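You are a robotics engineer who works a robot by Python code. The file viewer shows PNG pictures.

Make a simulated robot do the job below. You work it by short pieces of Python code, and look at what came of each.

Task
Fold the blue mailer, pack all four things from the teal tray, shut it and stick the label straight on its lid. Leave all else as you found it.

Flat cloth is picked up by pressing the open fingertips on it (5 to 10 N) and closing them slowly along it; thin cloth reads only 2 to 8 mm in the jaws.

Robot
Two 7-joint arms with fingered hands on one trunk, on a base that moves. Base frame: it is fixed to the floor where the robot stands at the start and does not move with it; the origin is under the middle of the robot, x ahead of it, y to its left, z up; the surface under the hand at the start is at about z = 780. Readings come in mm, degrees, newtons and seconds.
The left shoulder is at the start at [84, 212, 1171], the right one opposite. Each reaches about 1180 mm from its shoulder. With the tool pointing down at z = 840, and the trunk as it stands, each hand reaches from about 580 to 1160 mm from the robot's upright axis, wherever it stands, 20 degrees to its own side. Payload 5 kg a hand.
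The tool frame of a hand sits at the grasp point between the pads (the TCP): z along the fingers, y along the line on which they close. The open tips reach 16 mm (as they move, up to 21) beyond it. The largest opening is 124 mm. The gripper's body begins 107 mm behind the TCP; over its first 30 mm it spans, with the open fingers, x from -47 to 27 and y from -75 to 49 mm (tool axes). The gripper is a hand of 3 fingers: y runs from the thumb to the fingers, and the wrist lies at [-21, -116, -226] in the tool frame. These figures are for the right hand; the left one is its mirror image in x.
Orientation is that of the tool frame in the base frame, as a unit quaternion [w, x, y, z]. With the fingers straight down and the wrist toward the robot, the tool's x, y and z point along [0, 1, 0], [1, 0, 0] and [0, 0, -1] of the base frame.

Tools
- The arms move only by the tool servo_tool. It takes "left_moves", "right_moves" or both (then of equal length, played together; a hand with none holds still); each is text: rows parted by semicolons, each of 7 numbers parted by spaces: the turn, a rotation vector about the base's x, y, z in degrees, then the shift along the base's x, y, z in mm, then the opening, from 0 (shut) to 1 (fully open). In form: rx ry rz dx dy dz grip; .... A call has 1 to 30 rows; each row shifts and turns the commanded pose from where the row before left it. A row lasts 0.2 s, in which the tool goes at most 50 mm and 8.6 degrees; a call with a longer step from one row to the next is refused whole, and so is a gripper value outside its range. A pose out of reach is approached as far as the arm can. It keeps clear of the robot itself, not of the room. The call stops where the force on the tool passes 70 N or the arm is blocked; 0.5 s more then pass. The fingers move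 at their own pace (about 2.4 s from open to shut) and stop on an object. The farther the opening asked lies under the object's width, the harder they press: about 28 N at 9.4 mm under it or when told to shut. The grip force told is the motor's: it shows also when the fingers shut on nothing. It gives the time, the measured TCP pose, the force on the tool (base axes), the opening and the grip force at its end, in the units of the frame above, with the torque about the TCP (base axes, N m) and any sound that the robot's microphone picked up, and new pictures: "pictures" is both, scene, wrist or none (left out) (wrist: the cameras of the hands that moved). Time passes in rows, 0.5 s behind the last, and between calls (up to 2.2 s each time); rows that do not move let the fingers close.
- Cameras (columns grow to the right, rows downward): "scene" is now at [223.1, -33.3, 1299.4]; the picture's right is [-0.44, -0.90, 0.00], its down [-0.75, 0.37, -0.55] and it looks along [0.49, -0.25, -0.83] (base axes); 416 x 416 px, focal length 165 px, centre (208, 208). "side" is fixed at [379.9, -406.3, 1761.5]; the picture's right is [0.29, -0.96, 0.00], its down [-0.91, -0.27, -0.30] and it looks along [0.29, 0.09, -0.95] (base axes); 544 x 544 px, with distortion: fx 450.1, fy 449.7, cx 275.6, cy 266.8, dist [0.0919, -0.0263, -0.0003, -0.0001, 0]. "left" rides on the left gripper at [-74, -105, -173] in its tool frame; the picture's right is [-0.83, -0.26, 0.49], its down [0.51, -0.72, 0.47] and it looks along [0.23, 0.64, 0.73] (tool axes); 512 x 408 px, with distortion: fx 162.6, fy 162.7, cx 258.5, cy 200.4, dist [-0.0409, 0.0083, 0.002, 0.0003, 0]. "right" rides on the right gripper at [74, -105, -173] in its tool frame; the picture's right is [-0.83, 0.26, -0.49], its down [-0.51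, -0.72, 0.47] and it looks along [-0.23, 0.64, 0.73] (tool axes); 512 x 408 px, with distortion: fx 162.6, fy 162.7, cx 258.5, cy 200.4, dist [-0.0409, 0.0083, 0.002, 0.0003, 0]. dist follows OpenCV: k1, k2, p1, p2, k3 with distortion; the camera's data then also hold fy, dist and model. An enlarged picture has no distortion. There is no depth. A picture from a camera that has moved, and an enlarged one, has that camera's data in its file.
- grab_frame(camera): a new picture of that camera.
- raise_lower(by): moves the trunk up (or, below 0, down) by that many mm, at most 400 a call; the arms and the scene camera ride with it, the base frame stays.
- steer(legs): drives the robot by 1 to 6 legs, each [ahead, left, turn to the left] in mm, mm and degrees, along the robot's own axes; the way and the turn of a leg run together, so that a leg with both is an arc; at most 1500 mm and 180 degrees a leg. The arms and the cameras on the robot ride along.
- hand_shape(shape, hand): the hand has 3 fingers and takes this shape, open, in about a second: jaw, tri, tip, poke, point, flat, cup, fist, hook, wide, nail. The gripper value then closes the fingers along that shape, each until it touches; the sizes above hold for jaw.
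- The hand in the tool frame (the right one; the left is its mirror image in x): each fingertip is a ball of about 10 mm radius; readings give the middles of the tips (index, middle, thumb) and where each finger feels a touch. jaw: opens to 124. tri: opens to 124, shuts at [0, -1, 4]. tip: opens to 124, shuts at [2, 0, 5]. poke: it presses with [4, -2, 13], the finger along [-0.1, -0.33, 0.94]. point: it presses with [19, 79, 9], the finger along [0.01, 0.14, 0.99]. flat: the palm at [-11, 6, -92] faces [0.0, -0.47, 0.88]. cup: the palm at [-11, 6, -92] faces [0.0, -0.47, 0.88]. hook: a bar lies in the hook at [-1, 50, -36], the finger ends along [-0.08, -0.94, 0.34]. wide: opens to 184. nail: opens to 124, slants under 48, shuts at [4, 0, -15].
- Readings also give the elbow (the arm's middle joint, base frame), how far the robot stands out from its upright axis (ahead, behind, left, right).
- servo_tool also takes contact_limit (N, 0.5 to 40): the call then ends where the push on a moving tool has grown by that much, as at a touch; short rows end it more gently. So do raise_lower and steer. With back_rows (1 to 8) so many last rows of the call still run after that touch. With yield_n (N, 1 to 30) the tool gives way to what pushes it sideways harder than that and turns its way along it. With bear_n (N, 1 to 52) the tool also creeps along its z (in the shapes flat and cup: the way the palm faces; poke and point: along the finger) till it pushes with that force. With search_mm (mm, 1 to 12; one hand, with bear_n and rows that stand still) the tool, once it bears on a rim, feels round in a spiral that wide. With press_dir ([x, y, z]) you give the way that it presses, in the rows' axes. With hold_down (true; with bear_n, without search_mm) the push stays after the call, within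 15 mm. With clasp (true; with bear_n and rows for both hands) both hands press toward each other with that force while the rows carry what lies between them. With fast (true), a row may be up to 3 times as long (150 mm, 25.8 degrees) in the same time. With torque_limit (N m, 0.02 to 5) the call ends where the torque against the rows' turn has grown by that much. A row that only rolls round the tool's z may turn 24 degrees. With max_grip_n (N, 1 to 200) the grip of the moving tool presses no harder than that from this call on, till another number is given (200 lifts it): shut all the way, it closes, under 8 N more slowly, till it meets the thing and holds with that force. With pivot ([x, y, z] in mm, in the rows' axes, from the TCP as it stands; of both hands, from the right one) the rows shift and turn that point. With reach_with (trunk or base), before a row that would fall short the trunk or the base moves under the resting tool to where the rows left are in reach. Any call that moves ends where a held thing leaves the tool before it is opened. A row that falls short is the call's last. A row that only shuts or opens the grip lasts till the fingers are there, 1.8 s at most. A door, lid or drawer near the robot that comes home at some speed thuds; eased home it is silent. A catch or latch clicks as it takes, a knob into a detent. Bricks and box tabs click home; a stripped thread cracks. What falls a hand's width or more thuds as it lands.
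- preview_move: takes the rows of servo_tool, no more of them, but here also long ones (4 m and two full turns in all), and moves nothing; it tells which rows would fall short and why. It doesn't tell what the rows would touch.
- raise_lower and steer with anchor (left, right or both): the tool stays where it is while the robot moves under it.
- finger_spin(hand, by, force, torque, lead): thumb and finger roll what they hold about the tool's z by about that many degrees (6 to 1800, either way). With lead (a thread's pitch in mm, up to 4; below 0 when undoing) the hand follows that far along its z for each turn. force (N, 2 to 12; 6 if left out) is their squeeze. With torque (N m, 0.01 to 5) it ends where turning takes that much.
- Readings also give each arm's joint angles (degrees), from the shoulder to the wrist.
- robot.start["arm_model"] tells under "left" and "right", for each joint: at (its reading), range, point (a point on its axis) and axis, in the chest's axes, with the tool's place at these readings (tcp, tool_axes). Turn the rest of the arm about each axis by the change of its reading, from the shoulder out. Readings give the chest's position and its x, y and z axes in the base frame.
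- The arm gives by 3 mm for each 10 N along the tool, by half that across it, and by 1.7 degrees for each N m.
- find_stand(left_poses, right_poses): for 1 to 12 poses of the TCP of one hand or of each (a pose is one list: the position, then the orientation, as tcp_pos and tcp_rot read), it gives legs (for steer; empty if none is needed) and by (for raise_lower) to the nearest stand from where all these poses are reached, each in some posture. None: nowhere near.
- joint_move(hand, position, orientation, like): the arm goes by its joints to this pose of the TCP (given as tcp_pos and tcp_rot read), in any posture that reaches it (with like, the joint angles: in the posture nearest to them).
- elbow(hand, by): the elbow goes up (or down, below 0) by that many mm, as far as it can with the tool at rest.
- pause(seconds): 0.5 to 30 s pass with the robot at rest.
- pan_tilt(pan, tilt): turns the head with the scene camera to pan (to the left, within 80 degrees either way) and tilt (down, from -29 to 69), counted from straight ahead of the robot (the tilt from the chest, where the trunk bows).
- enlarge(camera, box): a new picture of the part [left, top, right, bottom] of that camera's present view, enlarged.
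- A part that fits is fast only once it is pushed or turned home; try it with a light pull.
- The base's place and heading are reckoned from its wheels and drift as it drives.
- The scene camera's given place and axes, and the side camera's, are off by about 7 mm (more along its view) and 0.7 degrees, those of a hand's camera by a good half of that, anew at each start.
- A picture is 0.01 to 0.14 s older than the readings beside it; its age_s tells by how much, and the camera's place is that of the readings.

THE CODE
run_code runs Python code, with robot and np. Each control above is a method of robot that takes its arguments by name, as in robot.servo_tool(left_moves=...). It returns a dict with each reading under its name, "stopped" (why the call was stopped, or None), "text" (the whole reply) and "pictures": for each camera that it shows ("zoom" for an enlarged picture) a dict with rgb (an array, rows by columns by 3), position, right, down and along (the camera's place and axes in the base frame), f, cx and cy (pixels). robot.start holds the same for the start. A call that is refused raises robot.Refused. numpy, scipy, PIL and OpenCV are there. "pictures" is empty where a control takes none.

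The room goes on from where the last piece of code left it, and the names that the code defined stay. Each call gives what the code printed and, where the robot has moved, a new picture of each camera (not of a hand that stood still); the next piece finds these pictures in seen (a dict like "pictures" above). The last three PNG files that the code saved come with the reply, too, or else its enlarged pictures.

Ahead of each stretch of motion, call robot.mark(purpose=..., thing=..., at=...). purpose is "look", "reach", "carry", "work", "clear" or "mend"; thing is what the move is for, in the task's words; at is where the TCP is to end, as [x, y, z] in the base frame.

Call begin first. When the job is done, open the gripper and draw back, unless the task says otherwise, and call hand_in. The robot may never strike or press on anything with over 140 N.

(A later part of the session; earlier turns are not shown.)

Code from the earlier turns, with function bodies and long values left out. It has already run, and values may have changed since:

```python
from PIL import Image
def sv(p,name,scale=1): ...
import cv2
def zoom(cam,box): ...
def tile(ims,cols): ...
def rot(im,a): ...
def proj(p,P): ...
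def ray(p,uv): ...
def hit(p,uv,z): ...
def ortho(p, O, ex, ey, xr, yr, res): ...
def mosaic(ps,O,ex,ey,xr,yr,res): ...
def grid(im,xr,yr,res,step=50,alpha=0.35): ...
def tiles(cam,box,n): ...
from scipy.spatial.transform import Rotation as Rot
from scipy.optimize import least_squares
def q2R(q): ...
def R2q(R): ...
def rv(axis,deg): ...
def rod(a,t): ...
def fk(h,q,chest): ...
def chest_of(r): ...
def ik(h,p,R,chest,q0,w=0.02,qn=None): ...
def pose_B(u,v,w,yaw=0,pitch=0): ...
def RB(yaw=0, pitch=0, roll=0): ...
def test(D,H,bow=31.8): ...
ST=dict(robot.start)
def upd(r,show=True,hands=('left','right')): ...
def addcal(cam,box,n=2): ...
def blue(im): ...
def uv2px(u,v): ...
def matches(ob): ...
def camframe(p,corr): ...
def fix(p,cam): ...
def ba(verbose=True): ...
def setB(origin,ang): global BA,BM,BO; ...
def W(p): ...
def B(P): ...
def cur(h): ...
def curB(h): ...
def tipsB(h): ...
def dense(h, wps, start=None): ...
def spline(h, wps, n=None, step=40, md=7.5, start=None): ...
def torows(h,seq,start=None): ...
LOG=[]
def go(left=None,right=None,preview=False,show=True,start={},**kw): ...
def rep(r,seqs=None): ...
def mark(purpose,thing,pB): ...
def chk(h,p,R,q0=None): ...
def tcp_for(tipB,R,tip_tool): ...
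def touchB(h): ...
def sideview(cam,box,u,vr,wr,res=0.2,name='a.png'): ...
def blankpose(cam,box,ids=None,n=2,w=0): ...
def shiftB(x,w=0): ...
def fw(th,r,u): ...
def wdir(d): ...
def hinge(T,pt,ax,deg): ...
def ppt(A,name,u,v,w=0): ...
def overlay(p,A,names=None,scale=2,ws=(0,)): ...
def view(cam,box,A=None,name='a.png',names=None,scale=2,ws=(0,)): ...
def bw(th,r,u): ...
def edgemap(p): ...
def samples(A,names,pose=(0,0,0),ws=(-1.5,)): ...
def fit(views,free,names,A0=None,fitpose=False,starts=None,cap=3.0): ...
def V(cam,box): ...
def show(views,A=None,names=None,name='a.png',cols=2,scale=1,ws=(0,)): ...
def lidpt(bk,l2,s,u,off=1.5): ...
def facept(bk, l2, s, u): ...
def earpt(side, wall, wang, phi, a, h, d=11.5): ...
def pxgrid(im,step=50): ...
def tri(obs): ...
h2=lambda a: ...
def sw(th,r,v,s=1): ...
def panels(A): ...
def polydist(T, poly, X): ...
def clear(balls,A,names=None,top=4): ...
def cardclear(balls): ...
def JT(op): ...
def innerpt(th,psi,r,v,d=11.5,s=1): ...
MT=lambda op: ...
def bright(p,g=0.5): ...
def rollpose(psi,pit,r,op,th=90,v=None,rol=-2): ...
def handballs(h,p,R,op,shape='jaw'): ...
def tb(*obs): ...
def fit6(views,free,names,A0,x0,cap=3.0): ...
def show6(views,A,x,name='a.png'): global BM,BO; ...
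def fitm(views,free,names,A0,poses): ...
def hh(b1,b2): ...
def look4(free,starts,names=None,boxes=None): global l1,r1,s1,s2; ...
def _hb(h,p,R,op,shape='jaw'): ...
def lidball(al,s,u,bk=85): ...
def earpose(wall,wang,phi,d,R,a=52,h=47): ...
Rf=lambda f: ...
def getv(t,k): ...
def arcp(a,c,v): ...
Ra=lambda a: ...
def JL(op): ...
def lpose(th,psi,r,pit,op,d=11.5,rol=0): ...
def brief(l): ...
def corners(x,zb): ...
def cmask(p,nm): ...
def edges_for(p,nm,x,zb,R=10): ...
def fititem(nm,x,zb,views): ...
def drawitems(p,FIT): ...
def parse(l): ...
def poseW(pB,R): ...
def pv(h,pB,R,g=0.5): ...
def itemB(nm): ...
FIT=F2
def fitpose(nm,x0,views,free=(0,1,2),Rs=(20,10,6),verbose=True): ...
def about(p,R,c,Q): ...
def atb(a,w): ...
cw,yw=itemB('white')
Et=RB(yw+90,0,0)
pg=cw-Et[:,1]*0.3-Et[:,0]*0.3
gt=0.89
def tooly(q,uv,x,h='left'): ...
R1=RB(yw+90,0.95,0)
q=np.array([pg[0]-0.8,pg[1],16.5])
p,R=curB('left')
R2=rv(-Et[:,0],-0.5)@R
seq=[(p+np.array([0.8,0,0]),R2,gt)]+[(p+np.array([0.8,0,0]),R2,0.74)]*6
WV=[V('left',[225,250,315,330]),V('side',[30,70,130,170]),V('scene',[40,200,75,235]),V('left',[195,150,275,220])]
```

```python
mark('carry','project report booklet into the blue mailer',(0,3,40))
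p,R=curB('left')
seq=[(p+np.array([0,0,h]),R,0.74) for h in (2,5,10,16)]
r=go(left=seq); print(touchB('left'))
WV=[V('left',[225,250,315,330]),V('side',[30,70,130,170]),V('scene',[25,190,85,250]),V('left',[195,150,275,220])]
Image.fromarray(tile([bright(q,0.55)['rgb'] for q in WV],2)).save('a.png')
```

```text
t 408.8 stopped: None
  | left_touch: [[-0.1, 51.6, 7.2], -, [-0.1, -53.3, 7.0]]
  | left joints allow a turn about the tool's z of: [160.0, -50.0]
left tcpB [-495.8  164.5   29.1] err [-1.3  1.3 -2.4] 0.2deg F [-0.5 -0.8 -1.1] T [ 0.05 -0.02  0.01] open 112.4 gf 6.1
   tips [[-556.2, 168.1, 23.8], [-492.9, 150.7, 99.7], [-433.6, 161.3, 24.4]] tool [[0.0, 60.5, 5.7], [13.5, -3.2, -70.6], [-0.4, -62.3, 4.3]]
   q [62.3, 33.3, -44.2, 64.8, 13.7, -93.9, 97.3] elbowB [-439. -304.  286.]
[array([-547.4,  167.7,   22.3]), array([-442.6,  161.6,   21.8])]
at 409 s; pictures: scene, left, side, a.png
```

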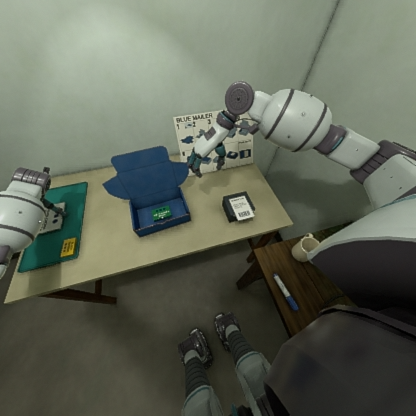

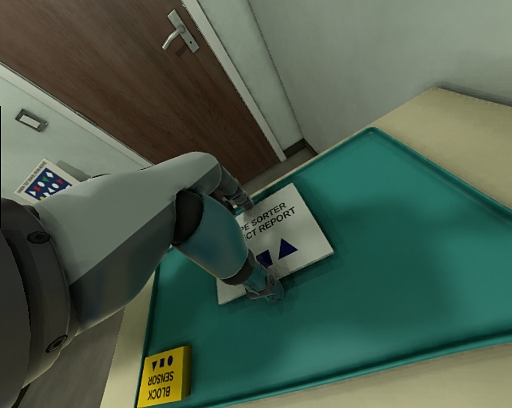

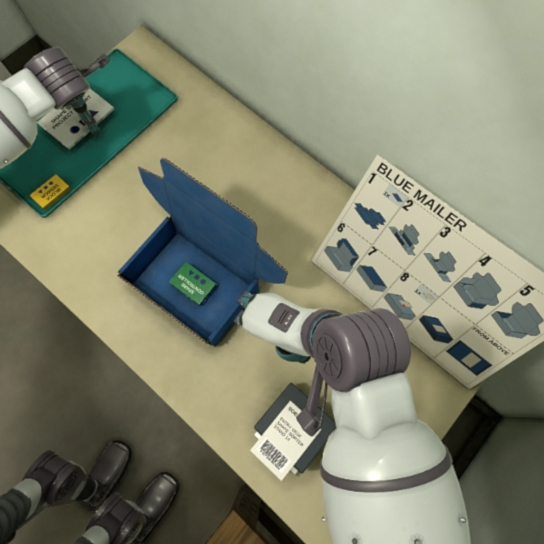

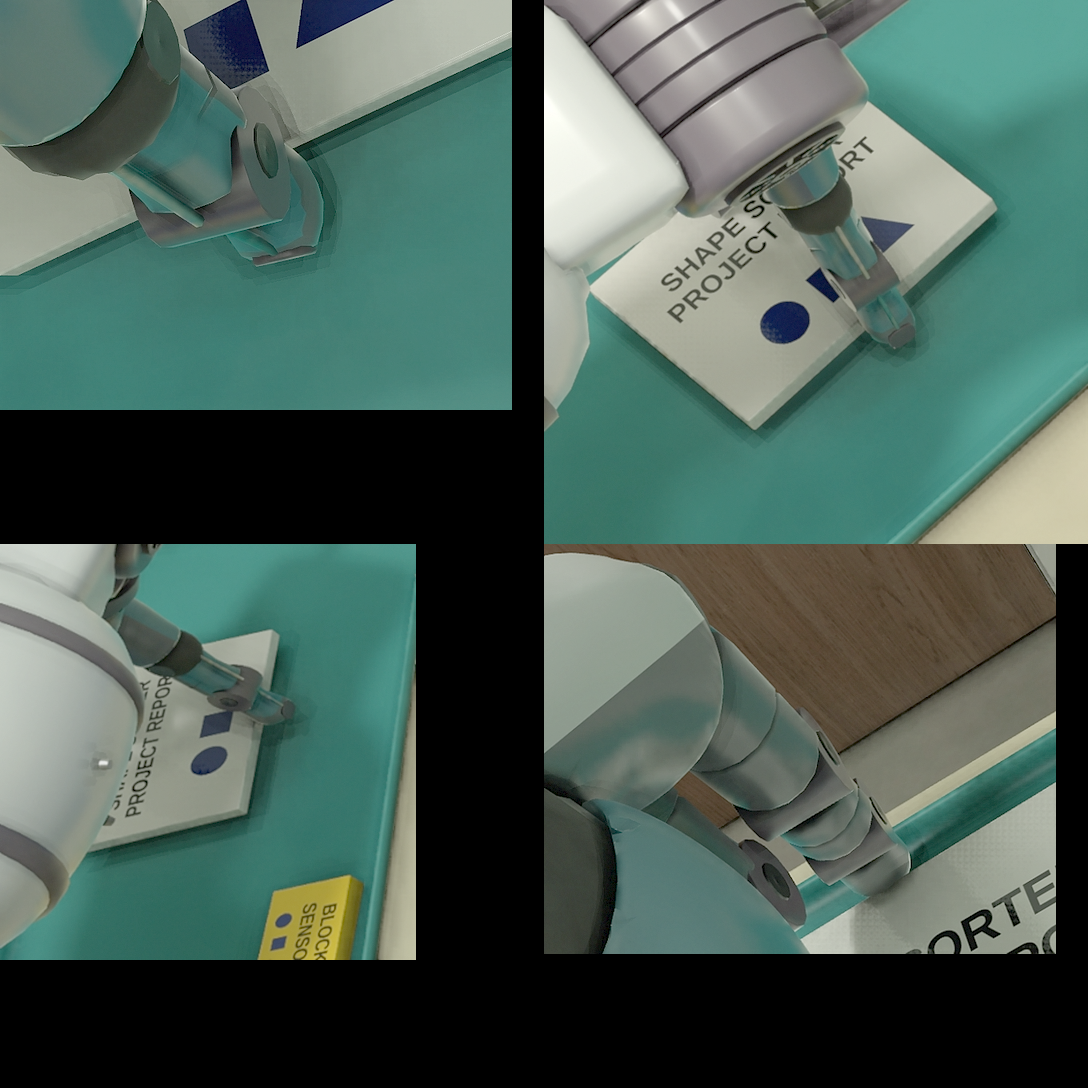

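```python
p,R=curB('left'); Rp=RB(0,0.6,0); gg=0.74
tgt=np.array([-1,2,39.])
seq=spline('left',[(p+np.array([8,-10,32]),RB(yw+87,0.6,0),gg),((-395,55,105),RB(62,0.6,0),gg),((-225,-22,126),RB(28,0.6,0),gg),((-50,-8,124),RB(3,0.6,0),gg),((-3,1.5,95),Rp,gg),(tgt+np.array([0,0,9]),Rp,gg)],step=28,md=6)
print(len(seq),[a.round(0).tolist() for a,b,c in seq[-7:]])
r=go(left=seq,preview=True)
if 'every row' in r['text']:
    r=go(left=seq)
    if not r['stopped']: r=go(left=dense('left',[(tgt+np.array([0,0,-3]),Rp,gg,2.0)]),contact_limit=1.5)
z=V('left',[180,130,380,330]); z2=V('side',[100,190,280,370]); z3=V('right',[200,120,320,230]); Image.fromarray(tile([bright(x,.7)['rgb'] for x in (z,z2,z3)],3)).save('a.png'); print(touchB('left'))
```

```text
23 [[-113.0, -15.0, 125.0], [-85.0, -12.0, 125.0], [-58.0, -9.0, 124.0], [-30.0, -5.0, 119.0], [-6.0, 1.0, 101.0], [-2.0, 2.0, 79.0], [-1.0, 2.0, 48.0]]
23 rows; every row is in reach
left fingertips at the last pose, as now bent (base frame): [[640.0, -183.0, 825.0], [584.0, -149.0, 901.0], [525.0, -141.0, 825.0]]
t 411.6 stopped: stopped in row 12 (left hand): the held thing left the tool; the commanded pose is now the measured one
  | left joints allow a turn about the tool's z of: [260.0, -80.0]
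  | stopped in row 12 (left hand): the held thing left the tool; the commanded pose is now the measured one
left tcpB [-302.7   -2.5  119.4] err [-301.7   -4.5   71.4] 42.4deg F [ 0.2 -0.6 -0.5] T [ 0.02  0.01 -0.01] open 105.9 gf 0.1
   tips [[-340.1, 38.5, 114.2], [-308.0, -15.3, 176.2], [-261.7, -47.7, 115.0]] tool [[-0.1, 55.4, 6.0], [12.5, -5.0, -56.9], [0.2, -61.1, 3.5]]
   q [49.2, 49.8, -47.5, 118.2, 19.5, -96.9, 83.6] elbowB [-537. -427.  293.]
None
at 412 s; pictures: scene, left, side, a.png
```

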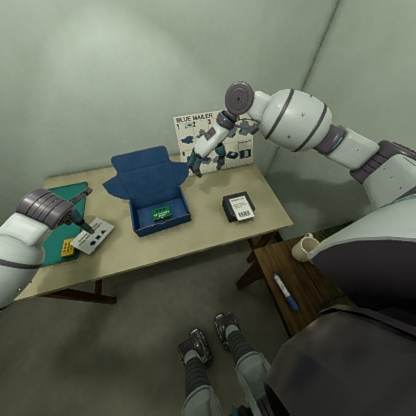

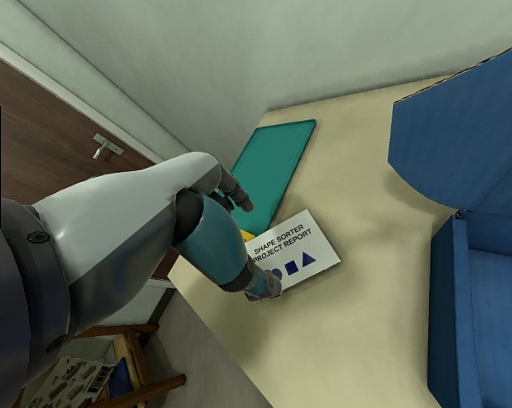

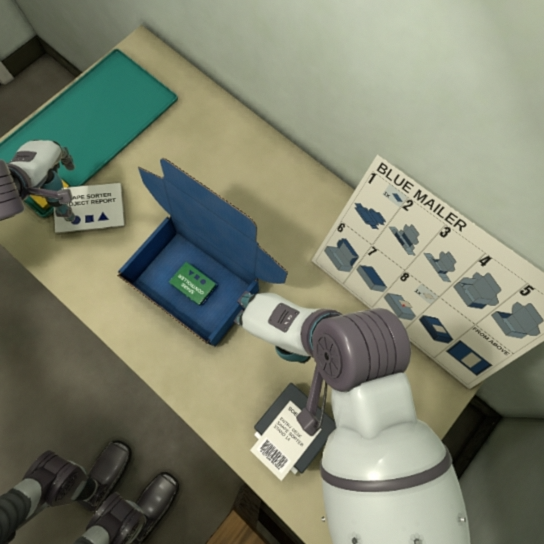

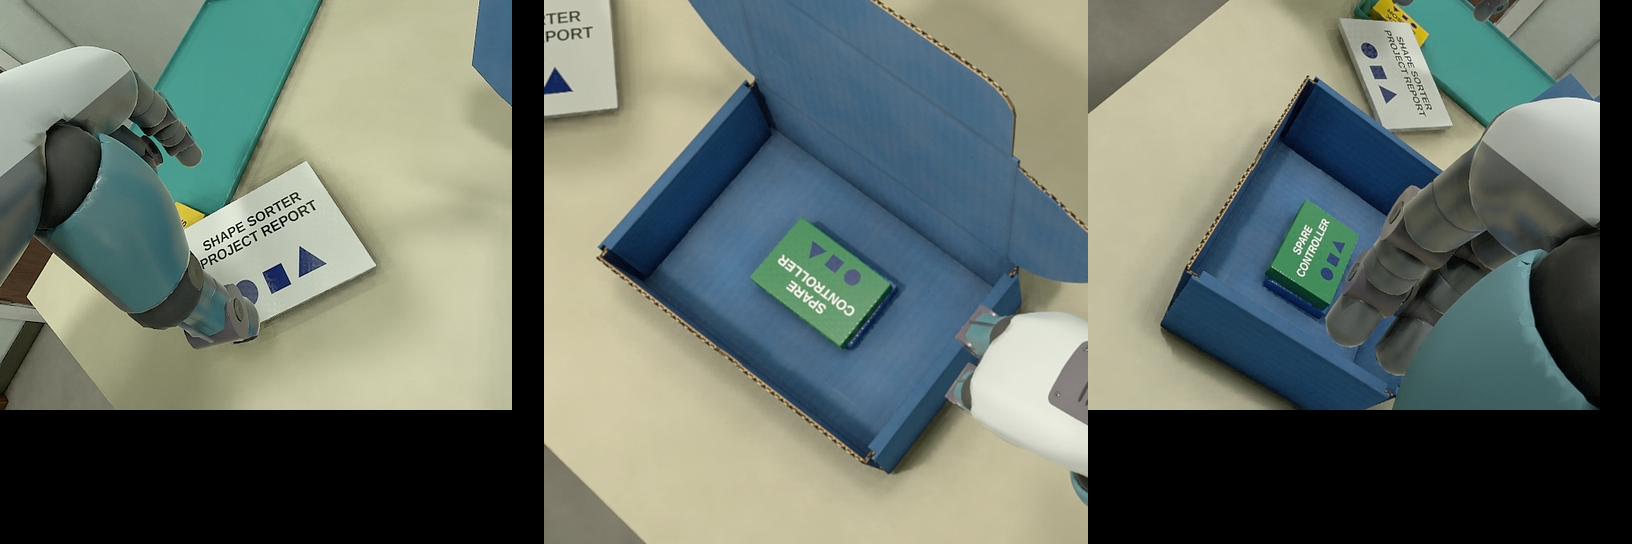

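```python
print(LOG[-1][-400:])
WV=[V('left',[225,190,360,305]),V('side',[25,155,135,265]),V('scene',[55,205,125,275]),V('right',[245,112,300,162])]
Image.fromarray(tile([cv2.resize(bright(q,0.8)['rgb'],None,fx=1.3,fy=1.3,interpolation=cv2.INTER_CUBIC) for q in WV],2)).save('a.png')
```

```text
0, -80.0]
trunk travel left (down, up): [-520.0, 44.0]
robot x, y, heading: [-11.6, 0.9, -14.3]
stands out: [703.0, 260.0, 655.0, 707.0]
chest position: [10.0, -1.6, 1341.4]
chest axes: [[0.93, -0.2378, -0.2803], [0.2476, 0.9689, -0.0006], [0.2717, -0.0688, 0.9599]]
head pan, tilt: [-26.4, 56.5]
stopped in row 12 (left hand): the held thing left the tool; the commanded pose is now the measured one
at 412 s; pictures: a.png
```

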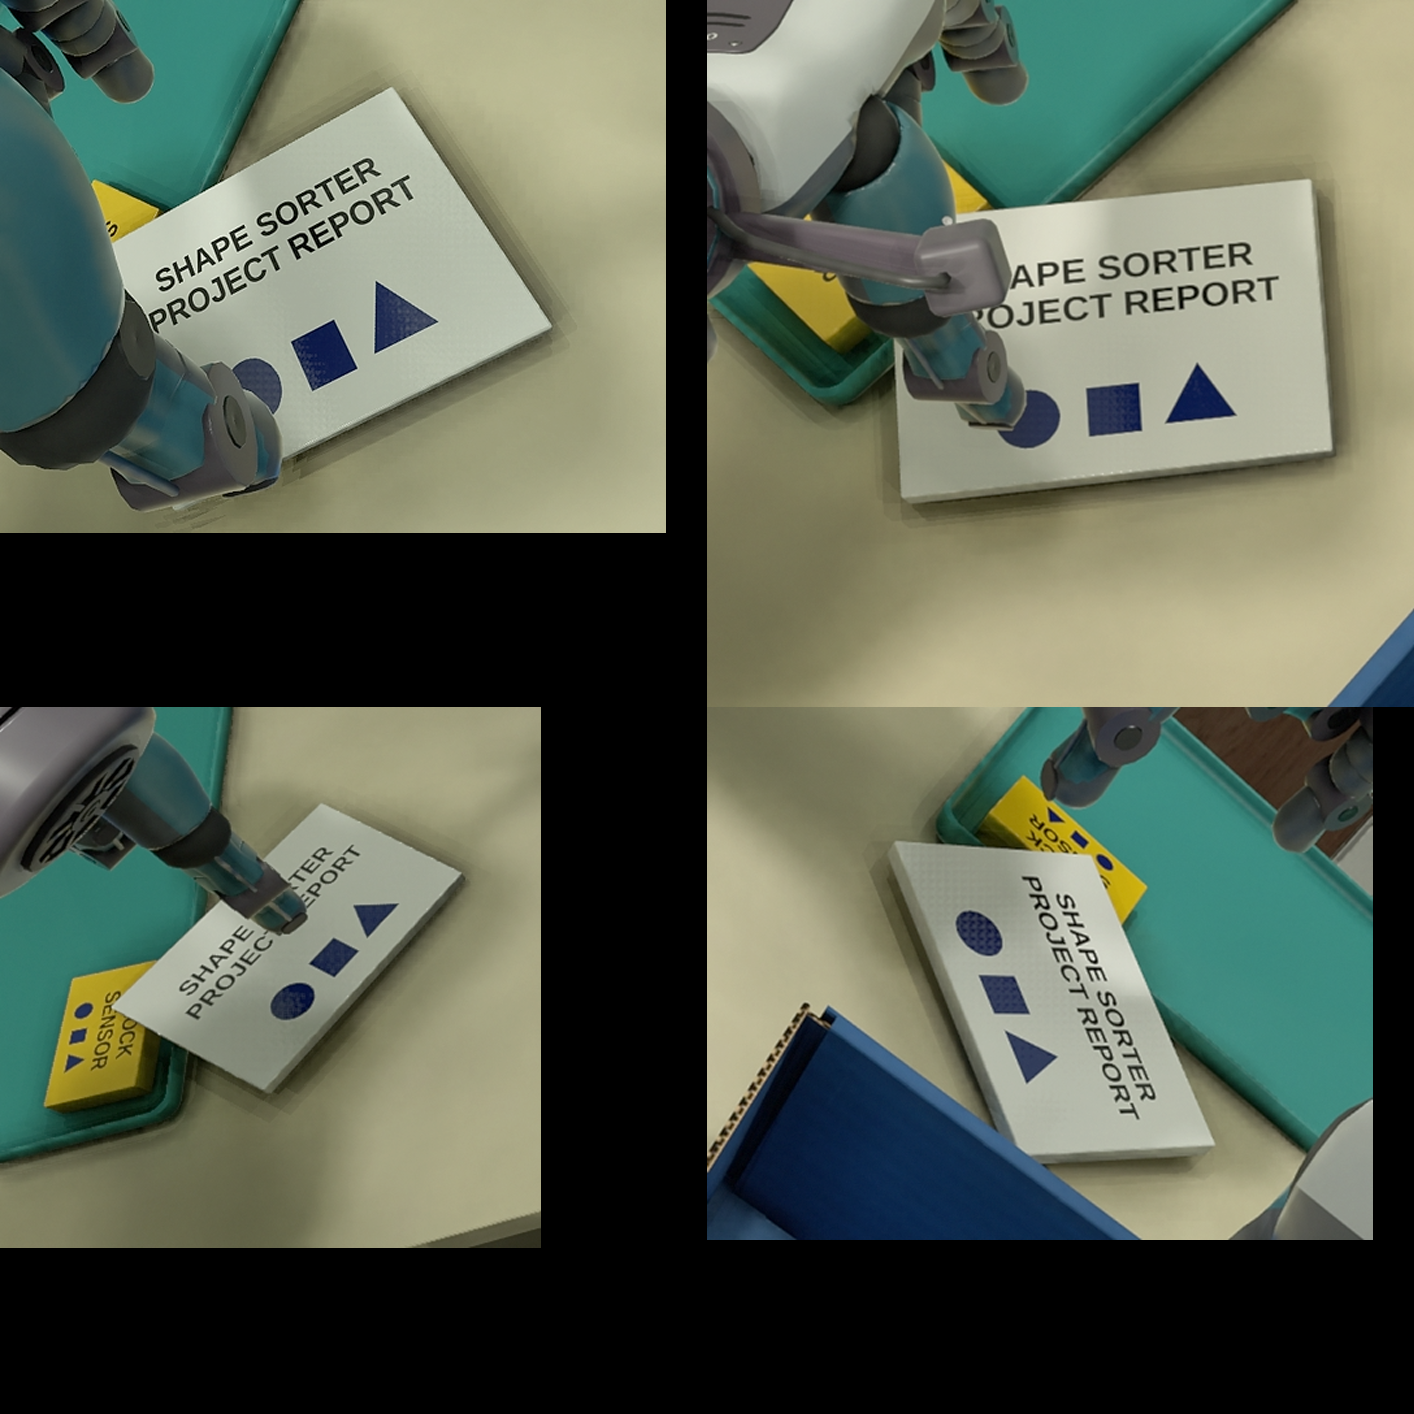

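```python
obs=[(0,'TR',(391,86)),(0,'BR',(551,326)),(1,'TR',(1311,180)),(1,'BR',(1333,451)),(1,'BL',(903,497)),(2,'TR',(322,803)),(2,'BR',(461,873)),(2,'BL',(270,1089)),(2,'TL',(113,1010)),(3,'BL',(895,842)),(3,'TL',(1094,856)),(3,'TR',(1215,1144))]
off=[(0,0),(707,0),(0,707),(707,707)]
LC=dict(TR=(74,52.6,0),BR=(74,-52.6,0),BL=(-74,-52.6,0),TL=(-74,52.6,0))
def f(x):
    Q=Rot.from_rotvec(x[3:]).as_matrix(); out=[]
    for k,c,uv in obs:
        P=W(x[:3]+Q@np.array(LC[c])); e=proj(WV[k],P)-(np.array(uv)-off[k]+0.5)/1.3
        out+=list(e*np.linalg.norm(P-WV[k]['position'])/WV[k]['f'])
    return np.array(out)
s=least_squares(f,[-320,10,10,0,0,0.8]); xb_=s.x; QB=Rot.from_rotvec(xb_[3:]).as_matrix(); cB=xb_[:3]
print(cB.round(1),QB.round(3),np.round(s.fun,1)); print({c:(cB+QB@np.array(v)).round(1).tolist() for c,v in LC.items()})
for s_ in (0,-10,-20): print(s_,'mid edges',(cB+QB@np.array([s_,52.6,0])).round(1),(cB+QB@np.array([s_,-52.6,0])).round(1))
print('ends',(cB+QB@np.array([74,0,0])).round(1),(cB+QB@np.array([-74,0,0])).round(1))
print('yellow',np.array([B(c) for c in corners(FIT['yellow'][:6],FIT['yellow'][6])[:4]]).round(0).tolist())
ims=[]
for q in (WV[1],WV[0],WV[2]):
    im=ortho(q,W([-330,10,8]),BM[:,0],BM[:,1],(-110,110),(-110,110),0.5).copy()
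    for k in range(-100,101,20): cv2.line(im,(int((k+110)*2),430),(int((k+110)*2),440),(255,0,0),1); cv2.line(im,(0,int((110-k)*2)),(10,int((110-k)*2)),(255,0,0),1)
    for t in (62,-62):
        c=cB+QB@np.array([0,t,0])-np.array([-330,10,0]); cv2.circle(im,(int((c[0]+110)*2),int((110-c[1])*2)),20,(255,0,0),1)
    ims.append(im)
Image.fromarray(tile(ims,3)).save('a.png')
```

```text
[-308.2    2.3   14.5] [[ 0.698 -0.708  0.105]
 [ 0.713  0.701 -0.008]
 [-0.068  0.08   0.994]] [ 0.7 -0.5  2.1 -0.8 -0.1 -0.4  0.5  0.1 -0.3  2.  -1.   0.4  1.1 -0.7
 -3.   1.3 -1.3 -0.5 -0.6  0.3 -1.9  0.3  1.   1.7]
{'TR': [-293.8, 92.0, 13.7], 'BR': [-219.3, 18.2, 5.2], 'BL': [-322.6, -87.3, 15.3], 'TL': [-397.1, -13.6, 23.7]}
0 mid edges [-345.5   39.2   18.7] [-271.   -34.6   10.2]
-10 mid edges [-352.5   32.1   19.4] [-277.9  -41.7   10.9]
-20 mid edges [-359.4   24.9   20.1] [-284.9  -48.8   11.6]
ends [-256.6   55.1    9.4] [-359.9  -50.4   19.5]
yellow [[-425.0, 20.0, 14.0], [-381.0, 15.0, 14.0], [-389.0, -59.0, 14.0], [-433.0, -54.0, 14.0]]
at 412 s; pictures: a.png
```

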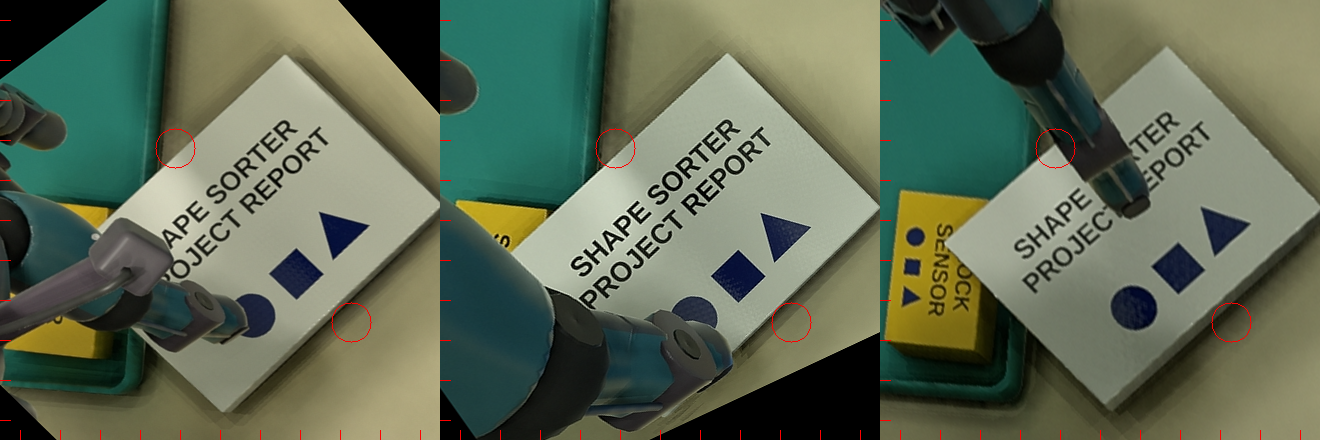

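```python
cB0=cB+np.array([0,0,-2.2])
def toolR(Q,dp=0): 
    R=np.c_[-Q[:,0],Q[:,1],-Q[:,2]]; return rv(Q[:,0],dp)@R
Rt=toolR(QB,-0.4); gt=0.885
pg=cB0-Rt[:,2]*2.2
mark('mend','project report booklet (pick it up after it fell)',pg)
seq=spline('left',[(pg-Rt[:,2]*60,Rt,gt),(pg-Rt[:,2]*24,Rt,gt)],step=22)
r=go(left=seq,max_grip_n=4.5)
WV=[V('left',[190,160,370,320]),V('side',[25,155,135,265]),V('scene',[55,205,125,275]),V('right',[245,112,300,162])]
def drawbook(q,c,Q):
    im=bright(q,0.8)['rgb'].copy()
    for z in (0,-5.7):
        uv=proj(q,np.array([W(c+Q@np.array([a,b,z])) for a,b,_ in LC.values()]))
        cv2.polylines(im,[np.round((uv-.5)*16).astype(np.int32)],True,(255,40,40) if z==0 else (255,160,0),1,cv2.LINE_AA,4)
    return im
Image.fromarray(tile([drawbook(q,cB,QB) for q in WV],2)).save('a.png')
Image.fromarray(tile([drawbook(q,cB0,QB) for q in WV],2)).save('b.png')
```

```text
t 413.8 stopped: None
  | left joints allow a turn about the tool's z of: [260.0, -30.0]
left tcpB [-306.     0.    37.6] err [-0.4 -2.2 -0.7] 0.3deg F [ 0.  -0.3  1.4] T [ 0.03 -0.02  0.01] open 110.5 gf 0.0
   tips [[-352.3, 45.0, 37.0], [-305.2, -12.8, 94.7], [-259.3, -46.7, 28.6]] tool [[-0.1, 64.3, 5.6], [12.5, -5.0, -56.9], [0.4, -66.6, 3.9]]
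   q [47.5, 46.0, -53.8, 110.9, 9.9, -95.5, 87.3] elbowB [-512. -424.  261.]
at 414 s; pictures: scene, left, side, a.png, b.png
```

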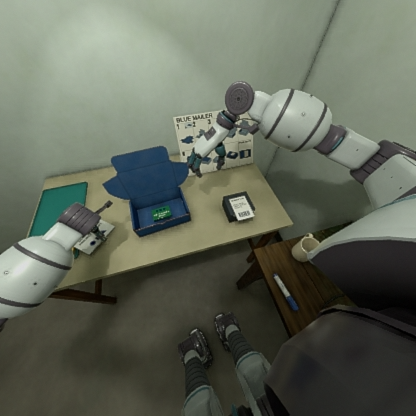

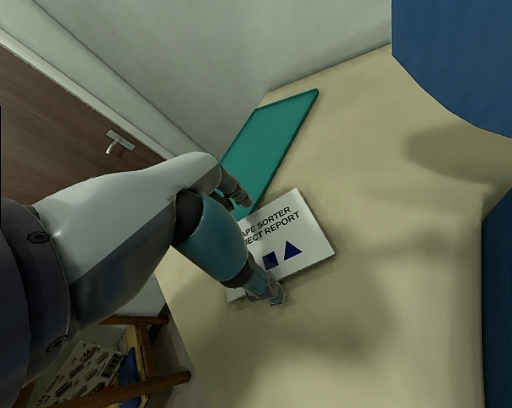

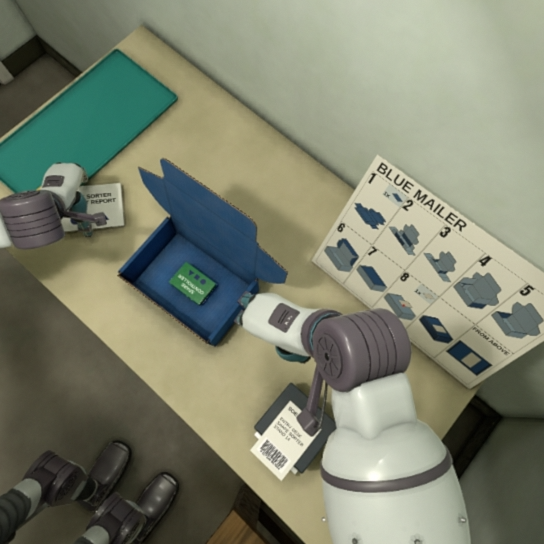

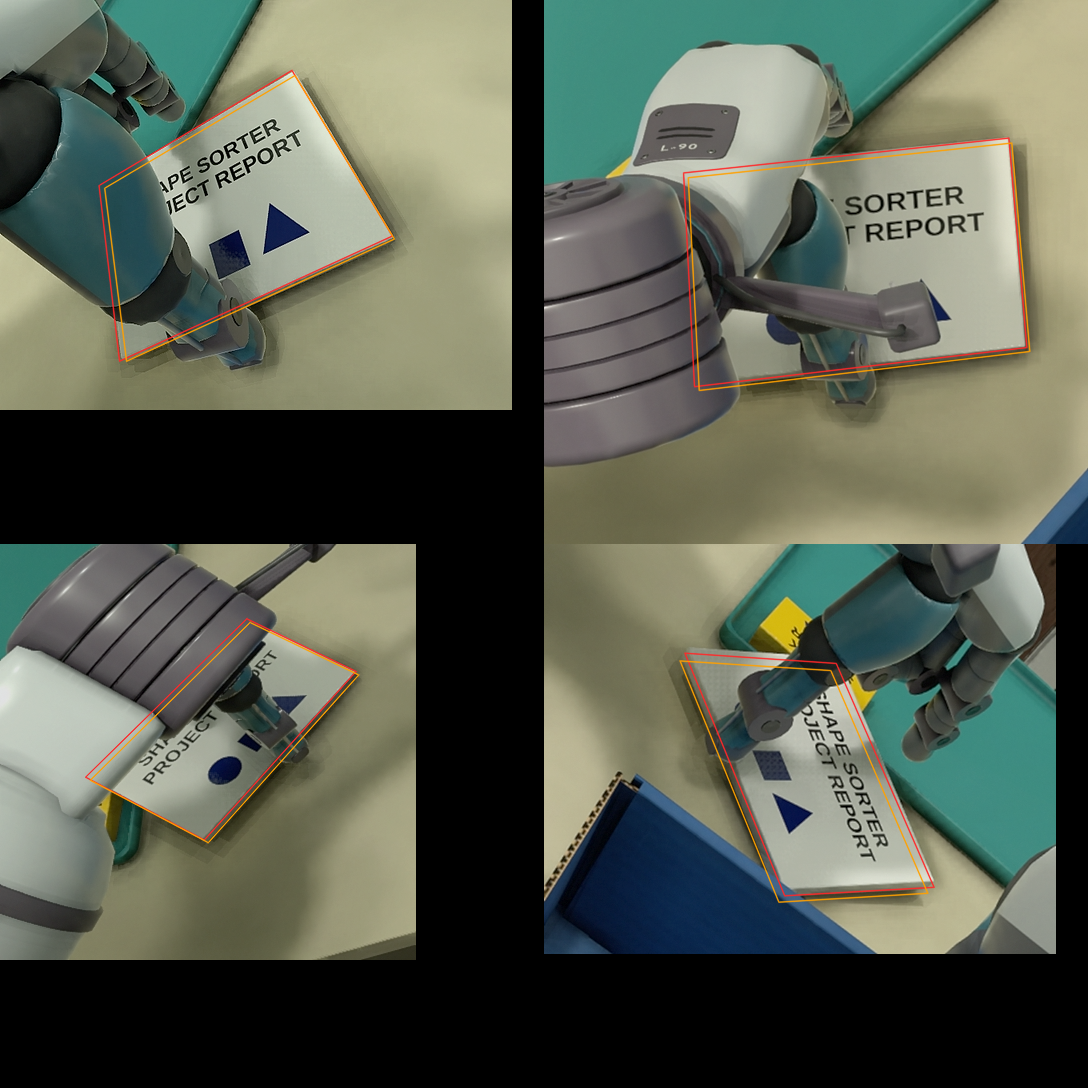

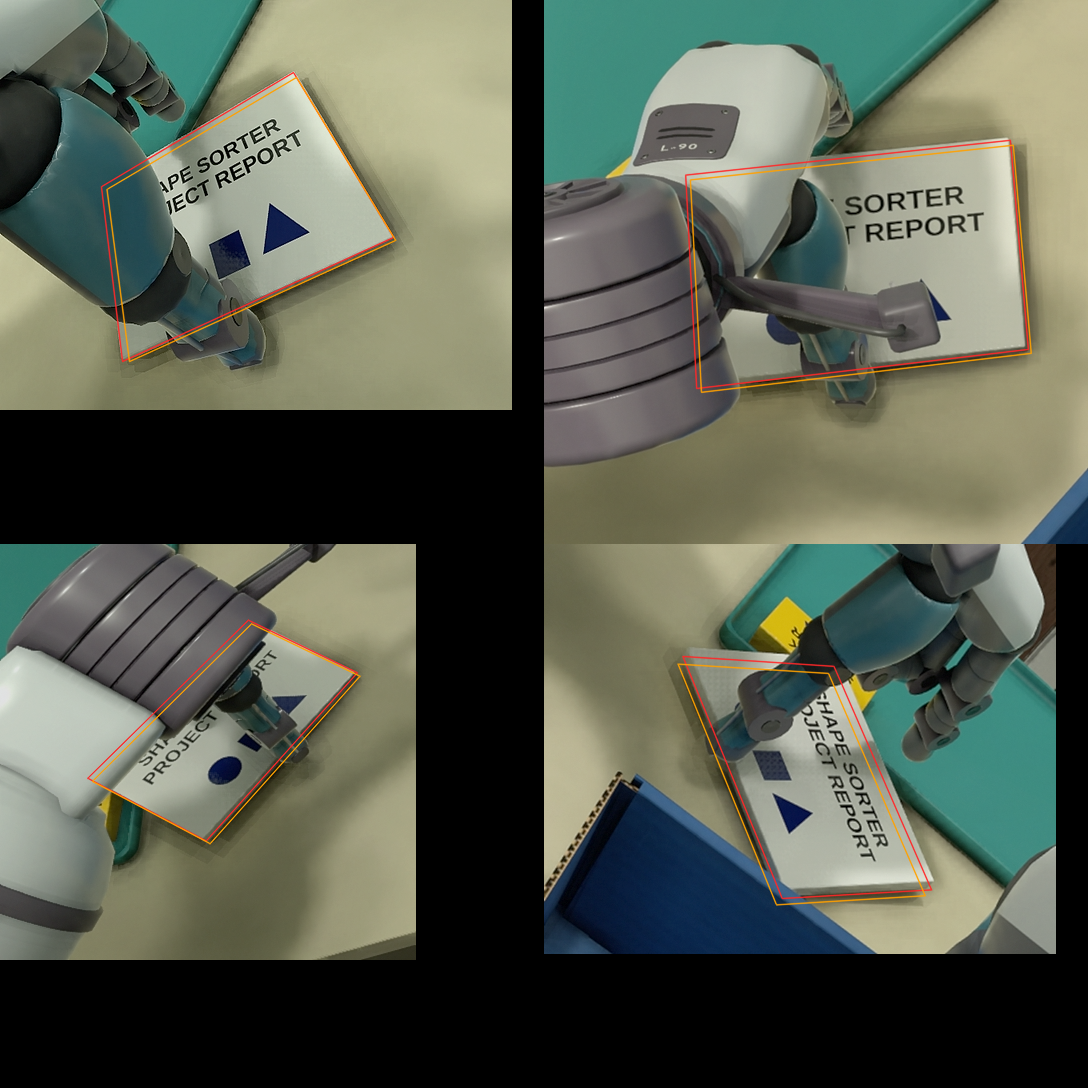

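```python
cB1=cB0+np.array([-1.4,0.3,0]); pg=cB1-Rt[:,2]*2.2
r=go(left=dense('left',[(pg-Rt[:,2]*12,Rt,gt,7),(pg+Rt[:,2]*3,Rt,gt,2.5)]),contact_limit=3); print(touchB('left'),pg)
WV=[V('left',[225,250,315,330]),V('left',[195,150,275,220]),V('scene',[75,220,115,260]),V('right',[255,118,295,150])]
Image.fromarray(tile([bright(q,0.65)['rgb'] for q in WV],2)).save('a.png')
```

```text
t 416.1 stopped: stopped in row 8 (left hand): the force on the tool changed by as much as was asked; the commanded pose now lies on the row's line, as far along as the tool got
  | left_touch: [-, -, [-0.5, -66.5, 14.0]]
  | left joints allow a turn about the tool's z of: [260.0, -30.0]
  | stopped in row 8 (left hand): the force on the tool changed by as much as was asked; the commanded pose now lies on the row's line, as far along as the tool got
left tcpB [-309.4    4.6   16.6] err [0.3 2.  5.1] 0.5deg F [-0.6  0.3  1.1] T [-0.02  0.    0.01] open 110.5 gf 0.1
   tips [[-355.2, 50.0, 15.4], [-309.3, -7.9, 73.7], [-263.0, -42.6, 8.2]] tool [[-0.1, 64.3, 5.6], [12.5, -5.0, -56.9], [0.4, -66.6, 3.9]]
   q [46.4, 45.6, -53.8, 108.6, 9.4, -92.6, 87.1] elbowB [-510. -429.  259.]
[array([-263.3,  -41.8,   -1.9])] [-309.39885468    2.61924672   14.4600772 ]
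at 416 s; pictures: scene, left, side, a.png
```

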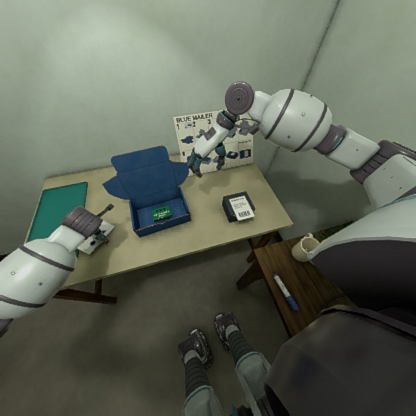

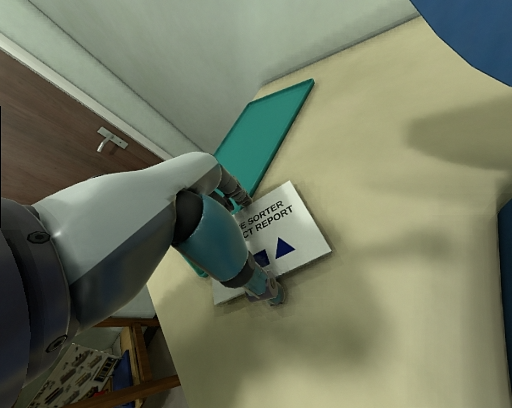

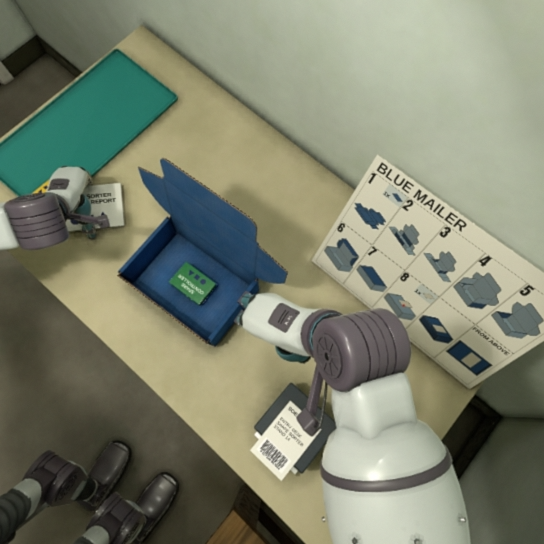

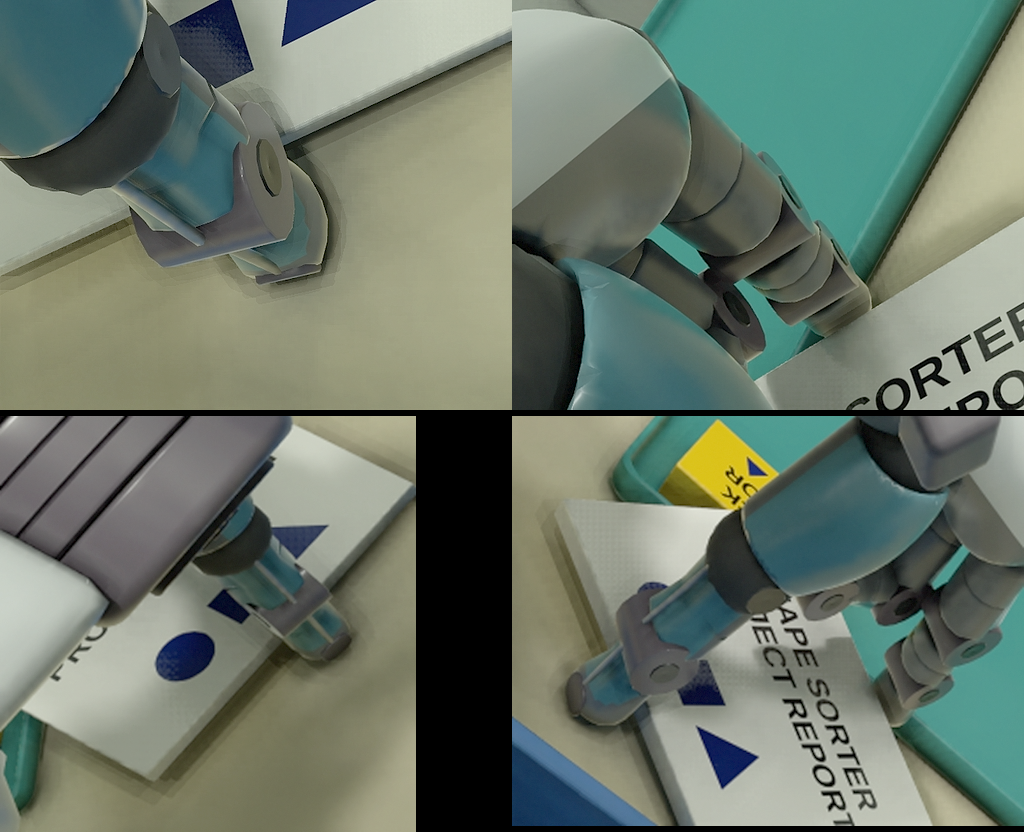

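```python
p,R=curB('left'); R1=rv(QB[:,0],-0.6)@R; p1=p-QB[:,0]*1.5+np.array([0,0,-1.0])
r=go(left=[(p1,R1,gt)]+[(p1,R1,0.74)]*6,bear_n=3,max_grip_n=4.5)
mark('carry','project report booklet into the blue mailer',(-1,2,39))
p,R=curB('left'); gg=0.74
r=go(left=[(p+np.array([0,0,h]),R,gg) for h in (3,8,15)])
T_=parse(LOG[-1]).get('left_touch'); tt=eval(T_.replace(' -,',' None,').replace('[-,','[None,').replace(' -]',' None]')); ft=ST['left_fingertips']
dz=[tt[i][2]-ft[i][2] if tt[i] else None for i in (0,2)]; print('contact below tip middle',dz)
WV=[V('left',[225,250,315,330]),V('left',[195,150,275,220])]
if not r['stopped'] and all(d is not None and d<1.2 for d in dz):
    p,R=curB('left'); Rp=RB(0,0.6,0); tgt=np.array([-1,2,36.])
    seq=spline('left',[(p+np.array([14,-3,40]),RB(42,3,2),gg),((-215,-12,116),RB(24,1.5,0.5),gg),((-50,-4,118),RB(3,0.6,0),gg),((-3,1.5,90),Rp,gg),(tgt+np.array([0,0,7]),Rp,gg)],step=32,md=6)
    print(len(seq)); r=go(left=seq)
    if not r['stopped']: r=go(left=dense('left',[(tgt+np.array([0,0,-5]),Rp,gg,2.5)]),contact_limit=1.5)
WV+=[V('left',[180,130,380,330]),V('side',[100,190,280,370])]
Image.fromarray(tile([bright(q,0.7)['rgb'] for q in WV],2)).save('a.png'); print(touchB('left'))
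```

```text
t 418.0 stopped: None
  | left_mean force: [-0.84, -0.84, 2.66]
  | left_touch: [[-0.6, 51.9, 1.6], -, [-1.1, -60.2, 7.3]]
  | right_mean force: [-0.05, 0.14, -0.11]
  | left joints allow a turn about the tool's z of: [260.0, -80.0]
left tcpB [-307.9    2.2   15.3] err [ 2.5 -1.4 -0.4] 0.4deg F [ 0.3 -1.2  2.3] T [-0.12 -0.12  0.05] open 103.0 gf 4.1
   tips [[-350.9, 45.3, 13.3], [-308.7, -8.5, 82.5], [-264.8, -42.1, 8.3]] tool [[-0.6, 60.7, 5.4], [12.9, -3.2, -66.7], [0.6, -62.1, 3.6]]
   q [46.5, 45.6, -53.6, 108.4, 10.2, -92.7, 86.7] elbowB [-512. -427.  254.]
t 419.0 stopped: None
  | left_touch: [[-0.6, 53.2, 0.9], -, [-0.3, -51.8, 2.7]]
  | left joints allow a turn about the tool's z of: [260.0, -30.0]
left tcpB [-309.6    3.4   29.9] err [-1.7  1.2 -0.4] 0.3deg F [-0.1 -0.6 -1.1] T [-0.04  0.01  0.  ] open 103.2 gf 4.3
   tips [[-353.1, 46.5, 28.1], [-310.2, -7.6, 97.0], [-266.5, -39.6, 22.2]] tool [[-0.2, 61.0, 5.6], [12.9, -3.2, -66.7], [-0.4, -61.3, 3.9]]
   q [46.9, 45.9, -53.0, 109.8, 10.5, -94.1, 86.2] elbowB [-512. -428.  261.]
contact below tip middle [-4.699999999999999, -1.1999999999999997]
13
t 422.1 stopped: None
  | left_touch: [[-0.1, 53.2, 1.3], -, [0.6, -52.5, 2.5]]
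  | left joints allow a turn about the tool's z of: [240.0, -50.0]
left tcpB [-0.3  1.2 42.7] err [ 0.7 -0.8 -0.3] 0.3deg F [ 0.5  0.9 -0.7] T [ 0.   -0.01  0.  ] open 103.2 gf 5.3
   tips [[-0.2, 62.3, 37.5], [-13.2, -2.4, 109.4], [0.1, -60.0, 38.5]] tool [[-0.2, 61.0, 5.6], [12.9, -3.2, -66.7], [-0.4, -61.3, 3.9]]
   q [54.2, 29.5, -65.7, 111.8, 13.6, -81.7, 62.9] elbowB [-399. -340.  219.]
t 423.6 stopped: stopped in row 5 (left hand): the force on the tool changed by as much as was asked; the commanded pose now lies on the row's line, as far along as the tool got
  | left_touch: [[-0.2, 52.9, 0.9], -, [-0.4, -52.1, 1.3]]
  | left joints allow a turn about the tool's z of: [240.0, -50.0]
  | stopped in row 5 (left hand): the force on the tool changed by as much as was asked; the commanded pose now lies on the row's line, as far along as the tool got
left tcpB [ 0.2  2.8 36.6] err [1.2 0.8 5.6] 0.3deg F [ 0.2 -0.6 -1.5] T [ 0.03 -0.02  0.01] open 103.2 gf 3.8
   tips [[0.4, 63.9, 31.9], [-13.0, -1.4, 103.2], [0.5, -58.4, 31.8]] tool [[-0.2, 61.0, 5.6], [12.9, -3.2, -66.7], [-0.4, -61.3, 3.9]]
   q [53.5, 29.5, -65.8, 111.4, 12.7, -80.7, 63.1] elbowB [-402. -342.  216.]
[array([ 0.4, 55.7, 36.5]), array([  0.5, -49.3,  34.5])]
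at 424 s; pictures: scene, left, side, a.png
```

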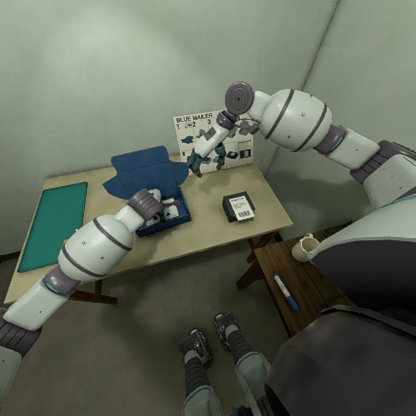

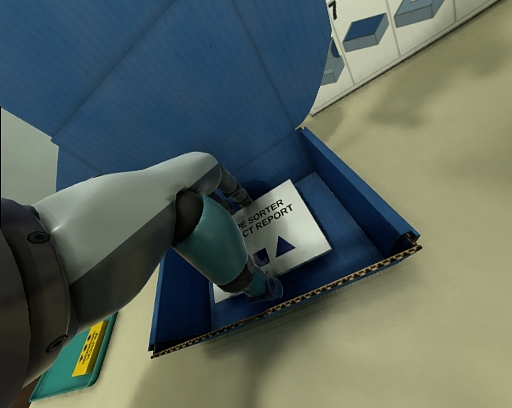

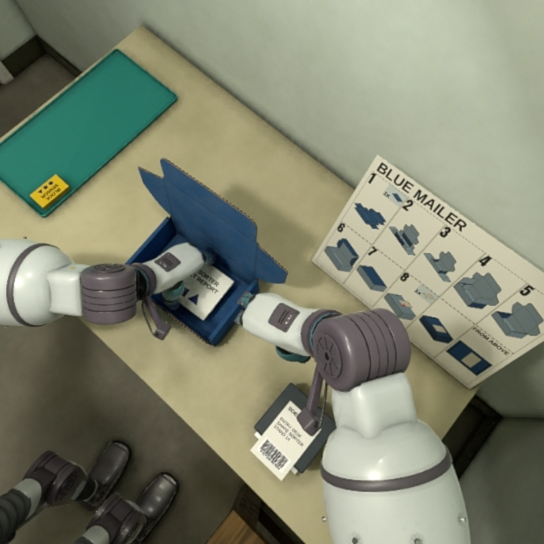

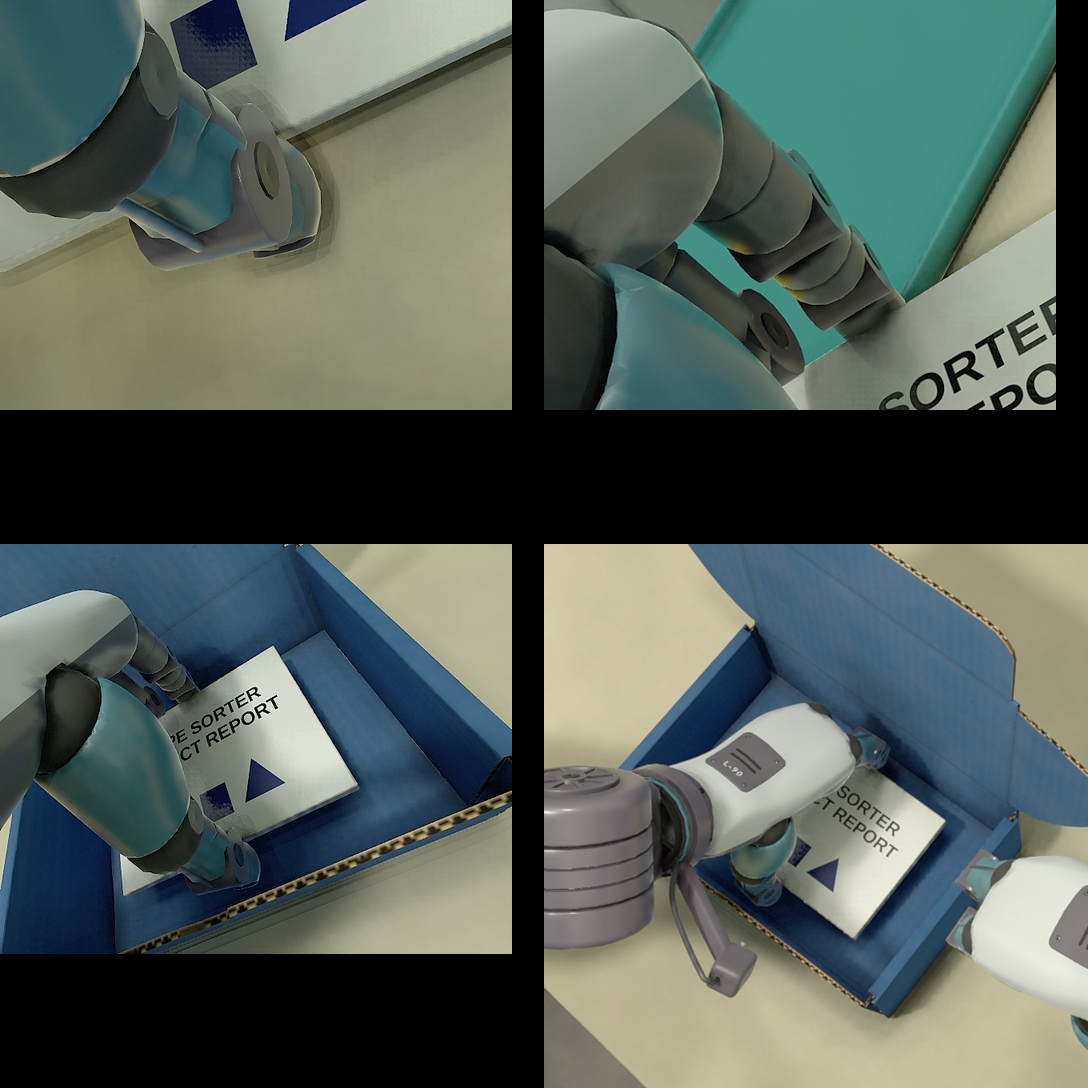

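```python
p,R=curB('left'); Rp=RB(0,0.2,0)
r=go(left=dense('left',[(np.array([-0.5,2.3,30.5]),Rp,gg,2.0)]),contact_limit=2.5); print(touchB('left'))
zy=[V('side',[20,165,90,235]),V('left',[55,300,125,400]),V('right',[255,105,295,140])]
xy=fitpose('yellow',FIT['yellow'],zy[:2]); Image.fromarray(tile([drawitems(q,{'yellow':xy}) for q in zy],3)).save('a.png')
```

```text
t 424.8 stopped: stopped in row 3 (left hand): the force on the tool changed by as much as was asked; the commanded pose now lies on the row's line, as far along as the tool got
  | left_touch: [[-0.9, 52.6, 1.4], -, [0.7, -51.0, 1.9]]
  | left joints allow a turn about the tool's z of: [240.0, -50.0]
  | stopped in row 3 (left hand): the force on the tool changed by as much as was asked; the commanded pose now lies on the row's line, as far along as the tool got
left tcpB [-0.8  1.5 34.7] err [-0.3 -0.8  4.2] 0.2deg F [-0.1 -0.4 -1.1] T [-0.01 -0.   -0.02] open 103.3 gf 4.8
   tips [[0.3, 62.8, 29.7], [-13.8, -2.1, 101.4], [-2.1, -59.5, 30.9]] tool [[-1.1, 61.3, 5.4], [12.9, -3.2, -66.7], [1.4, -61.0, 3.4]]
   q [53.5, 29.4, -65.7, 111.1, 13.0, -81.0, 62.8] elbowB [-402. -339.  217.]
[array([ 0.1, 54.1, 33.6]), array([ -1.4, -49.5,  32.5])]
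yellow [701.5 227.2 -26.1  74.3  44.2 796.3 784.4] med 0.58 [66, 46] B [-407.5  -19.9    2.1] -6.3
at 425 s; pictures: scene, side, a.png
```

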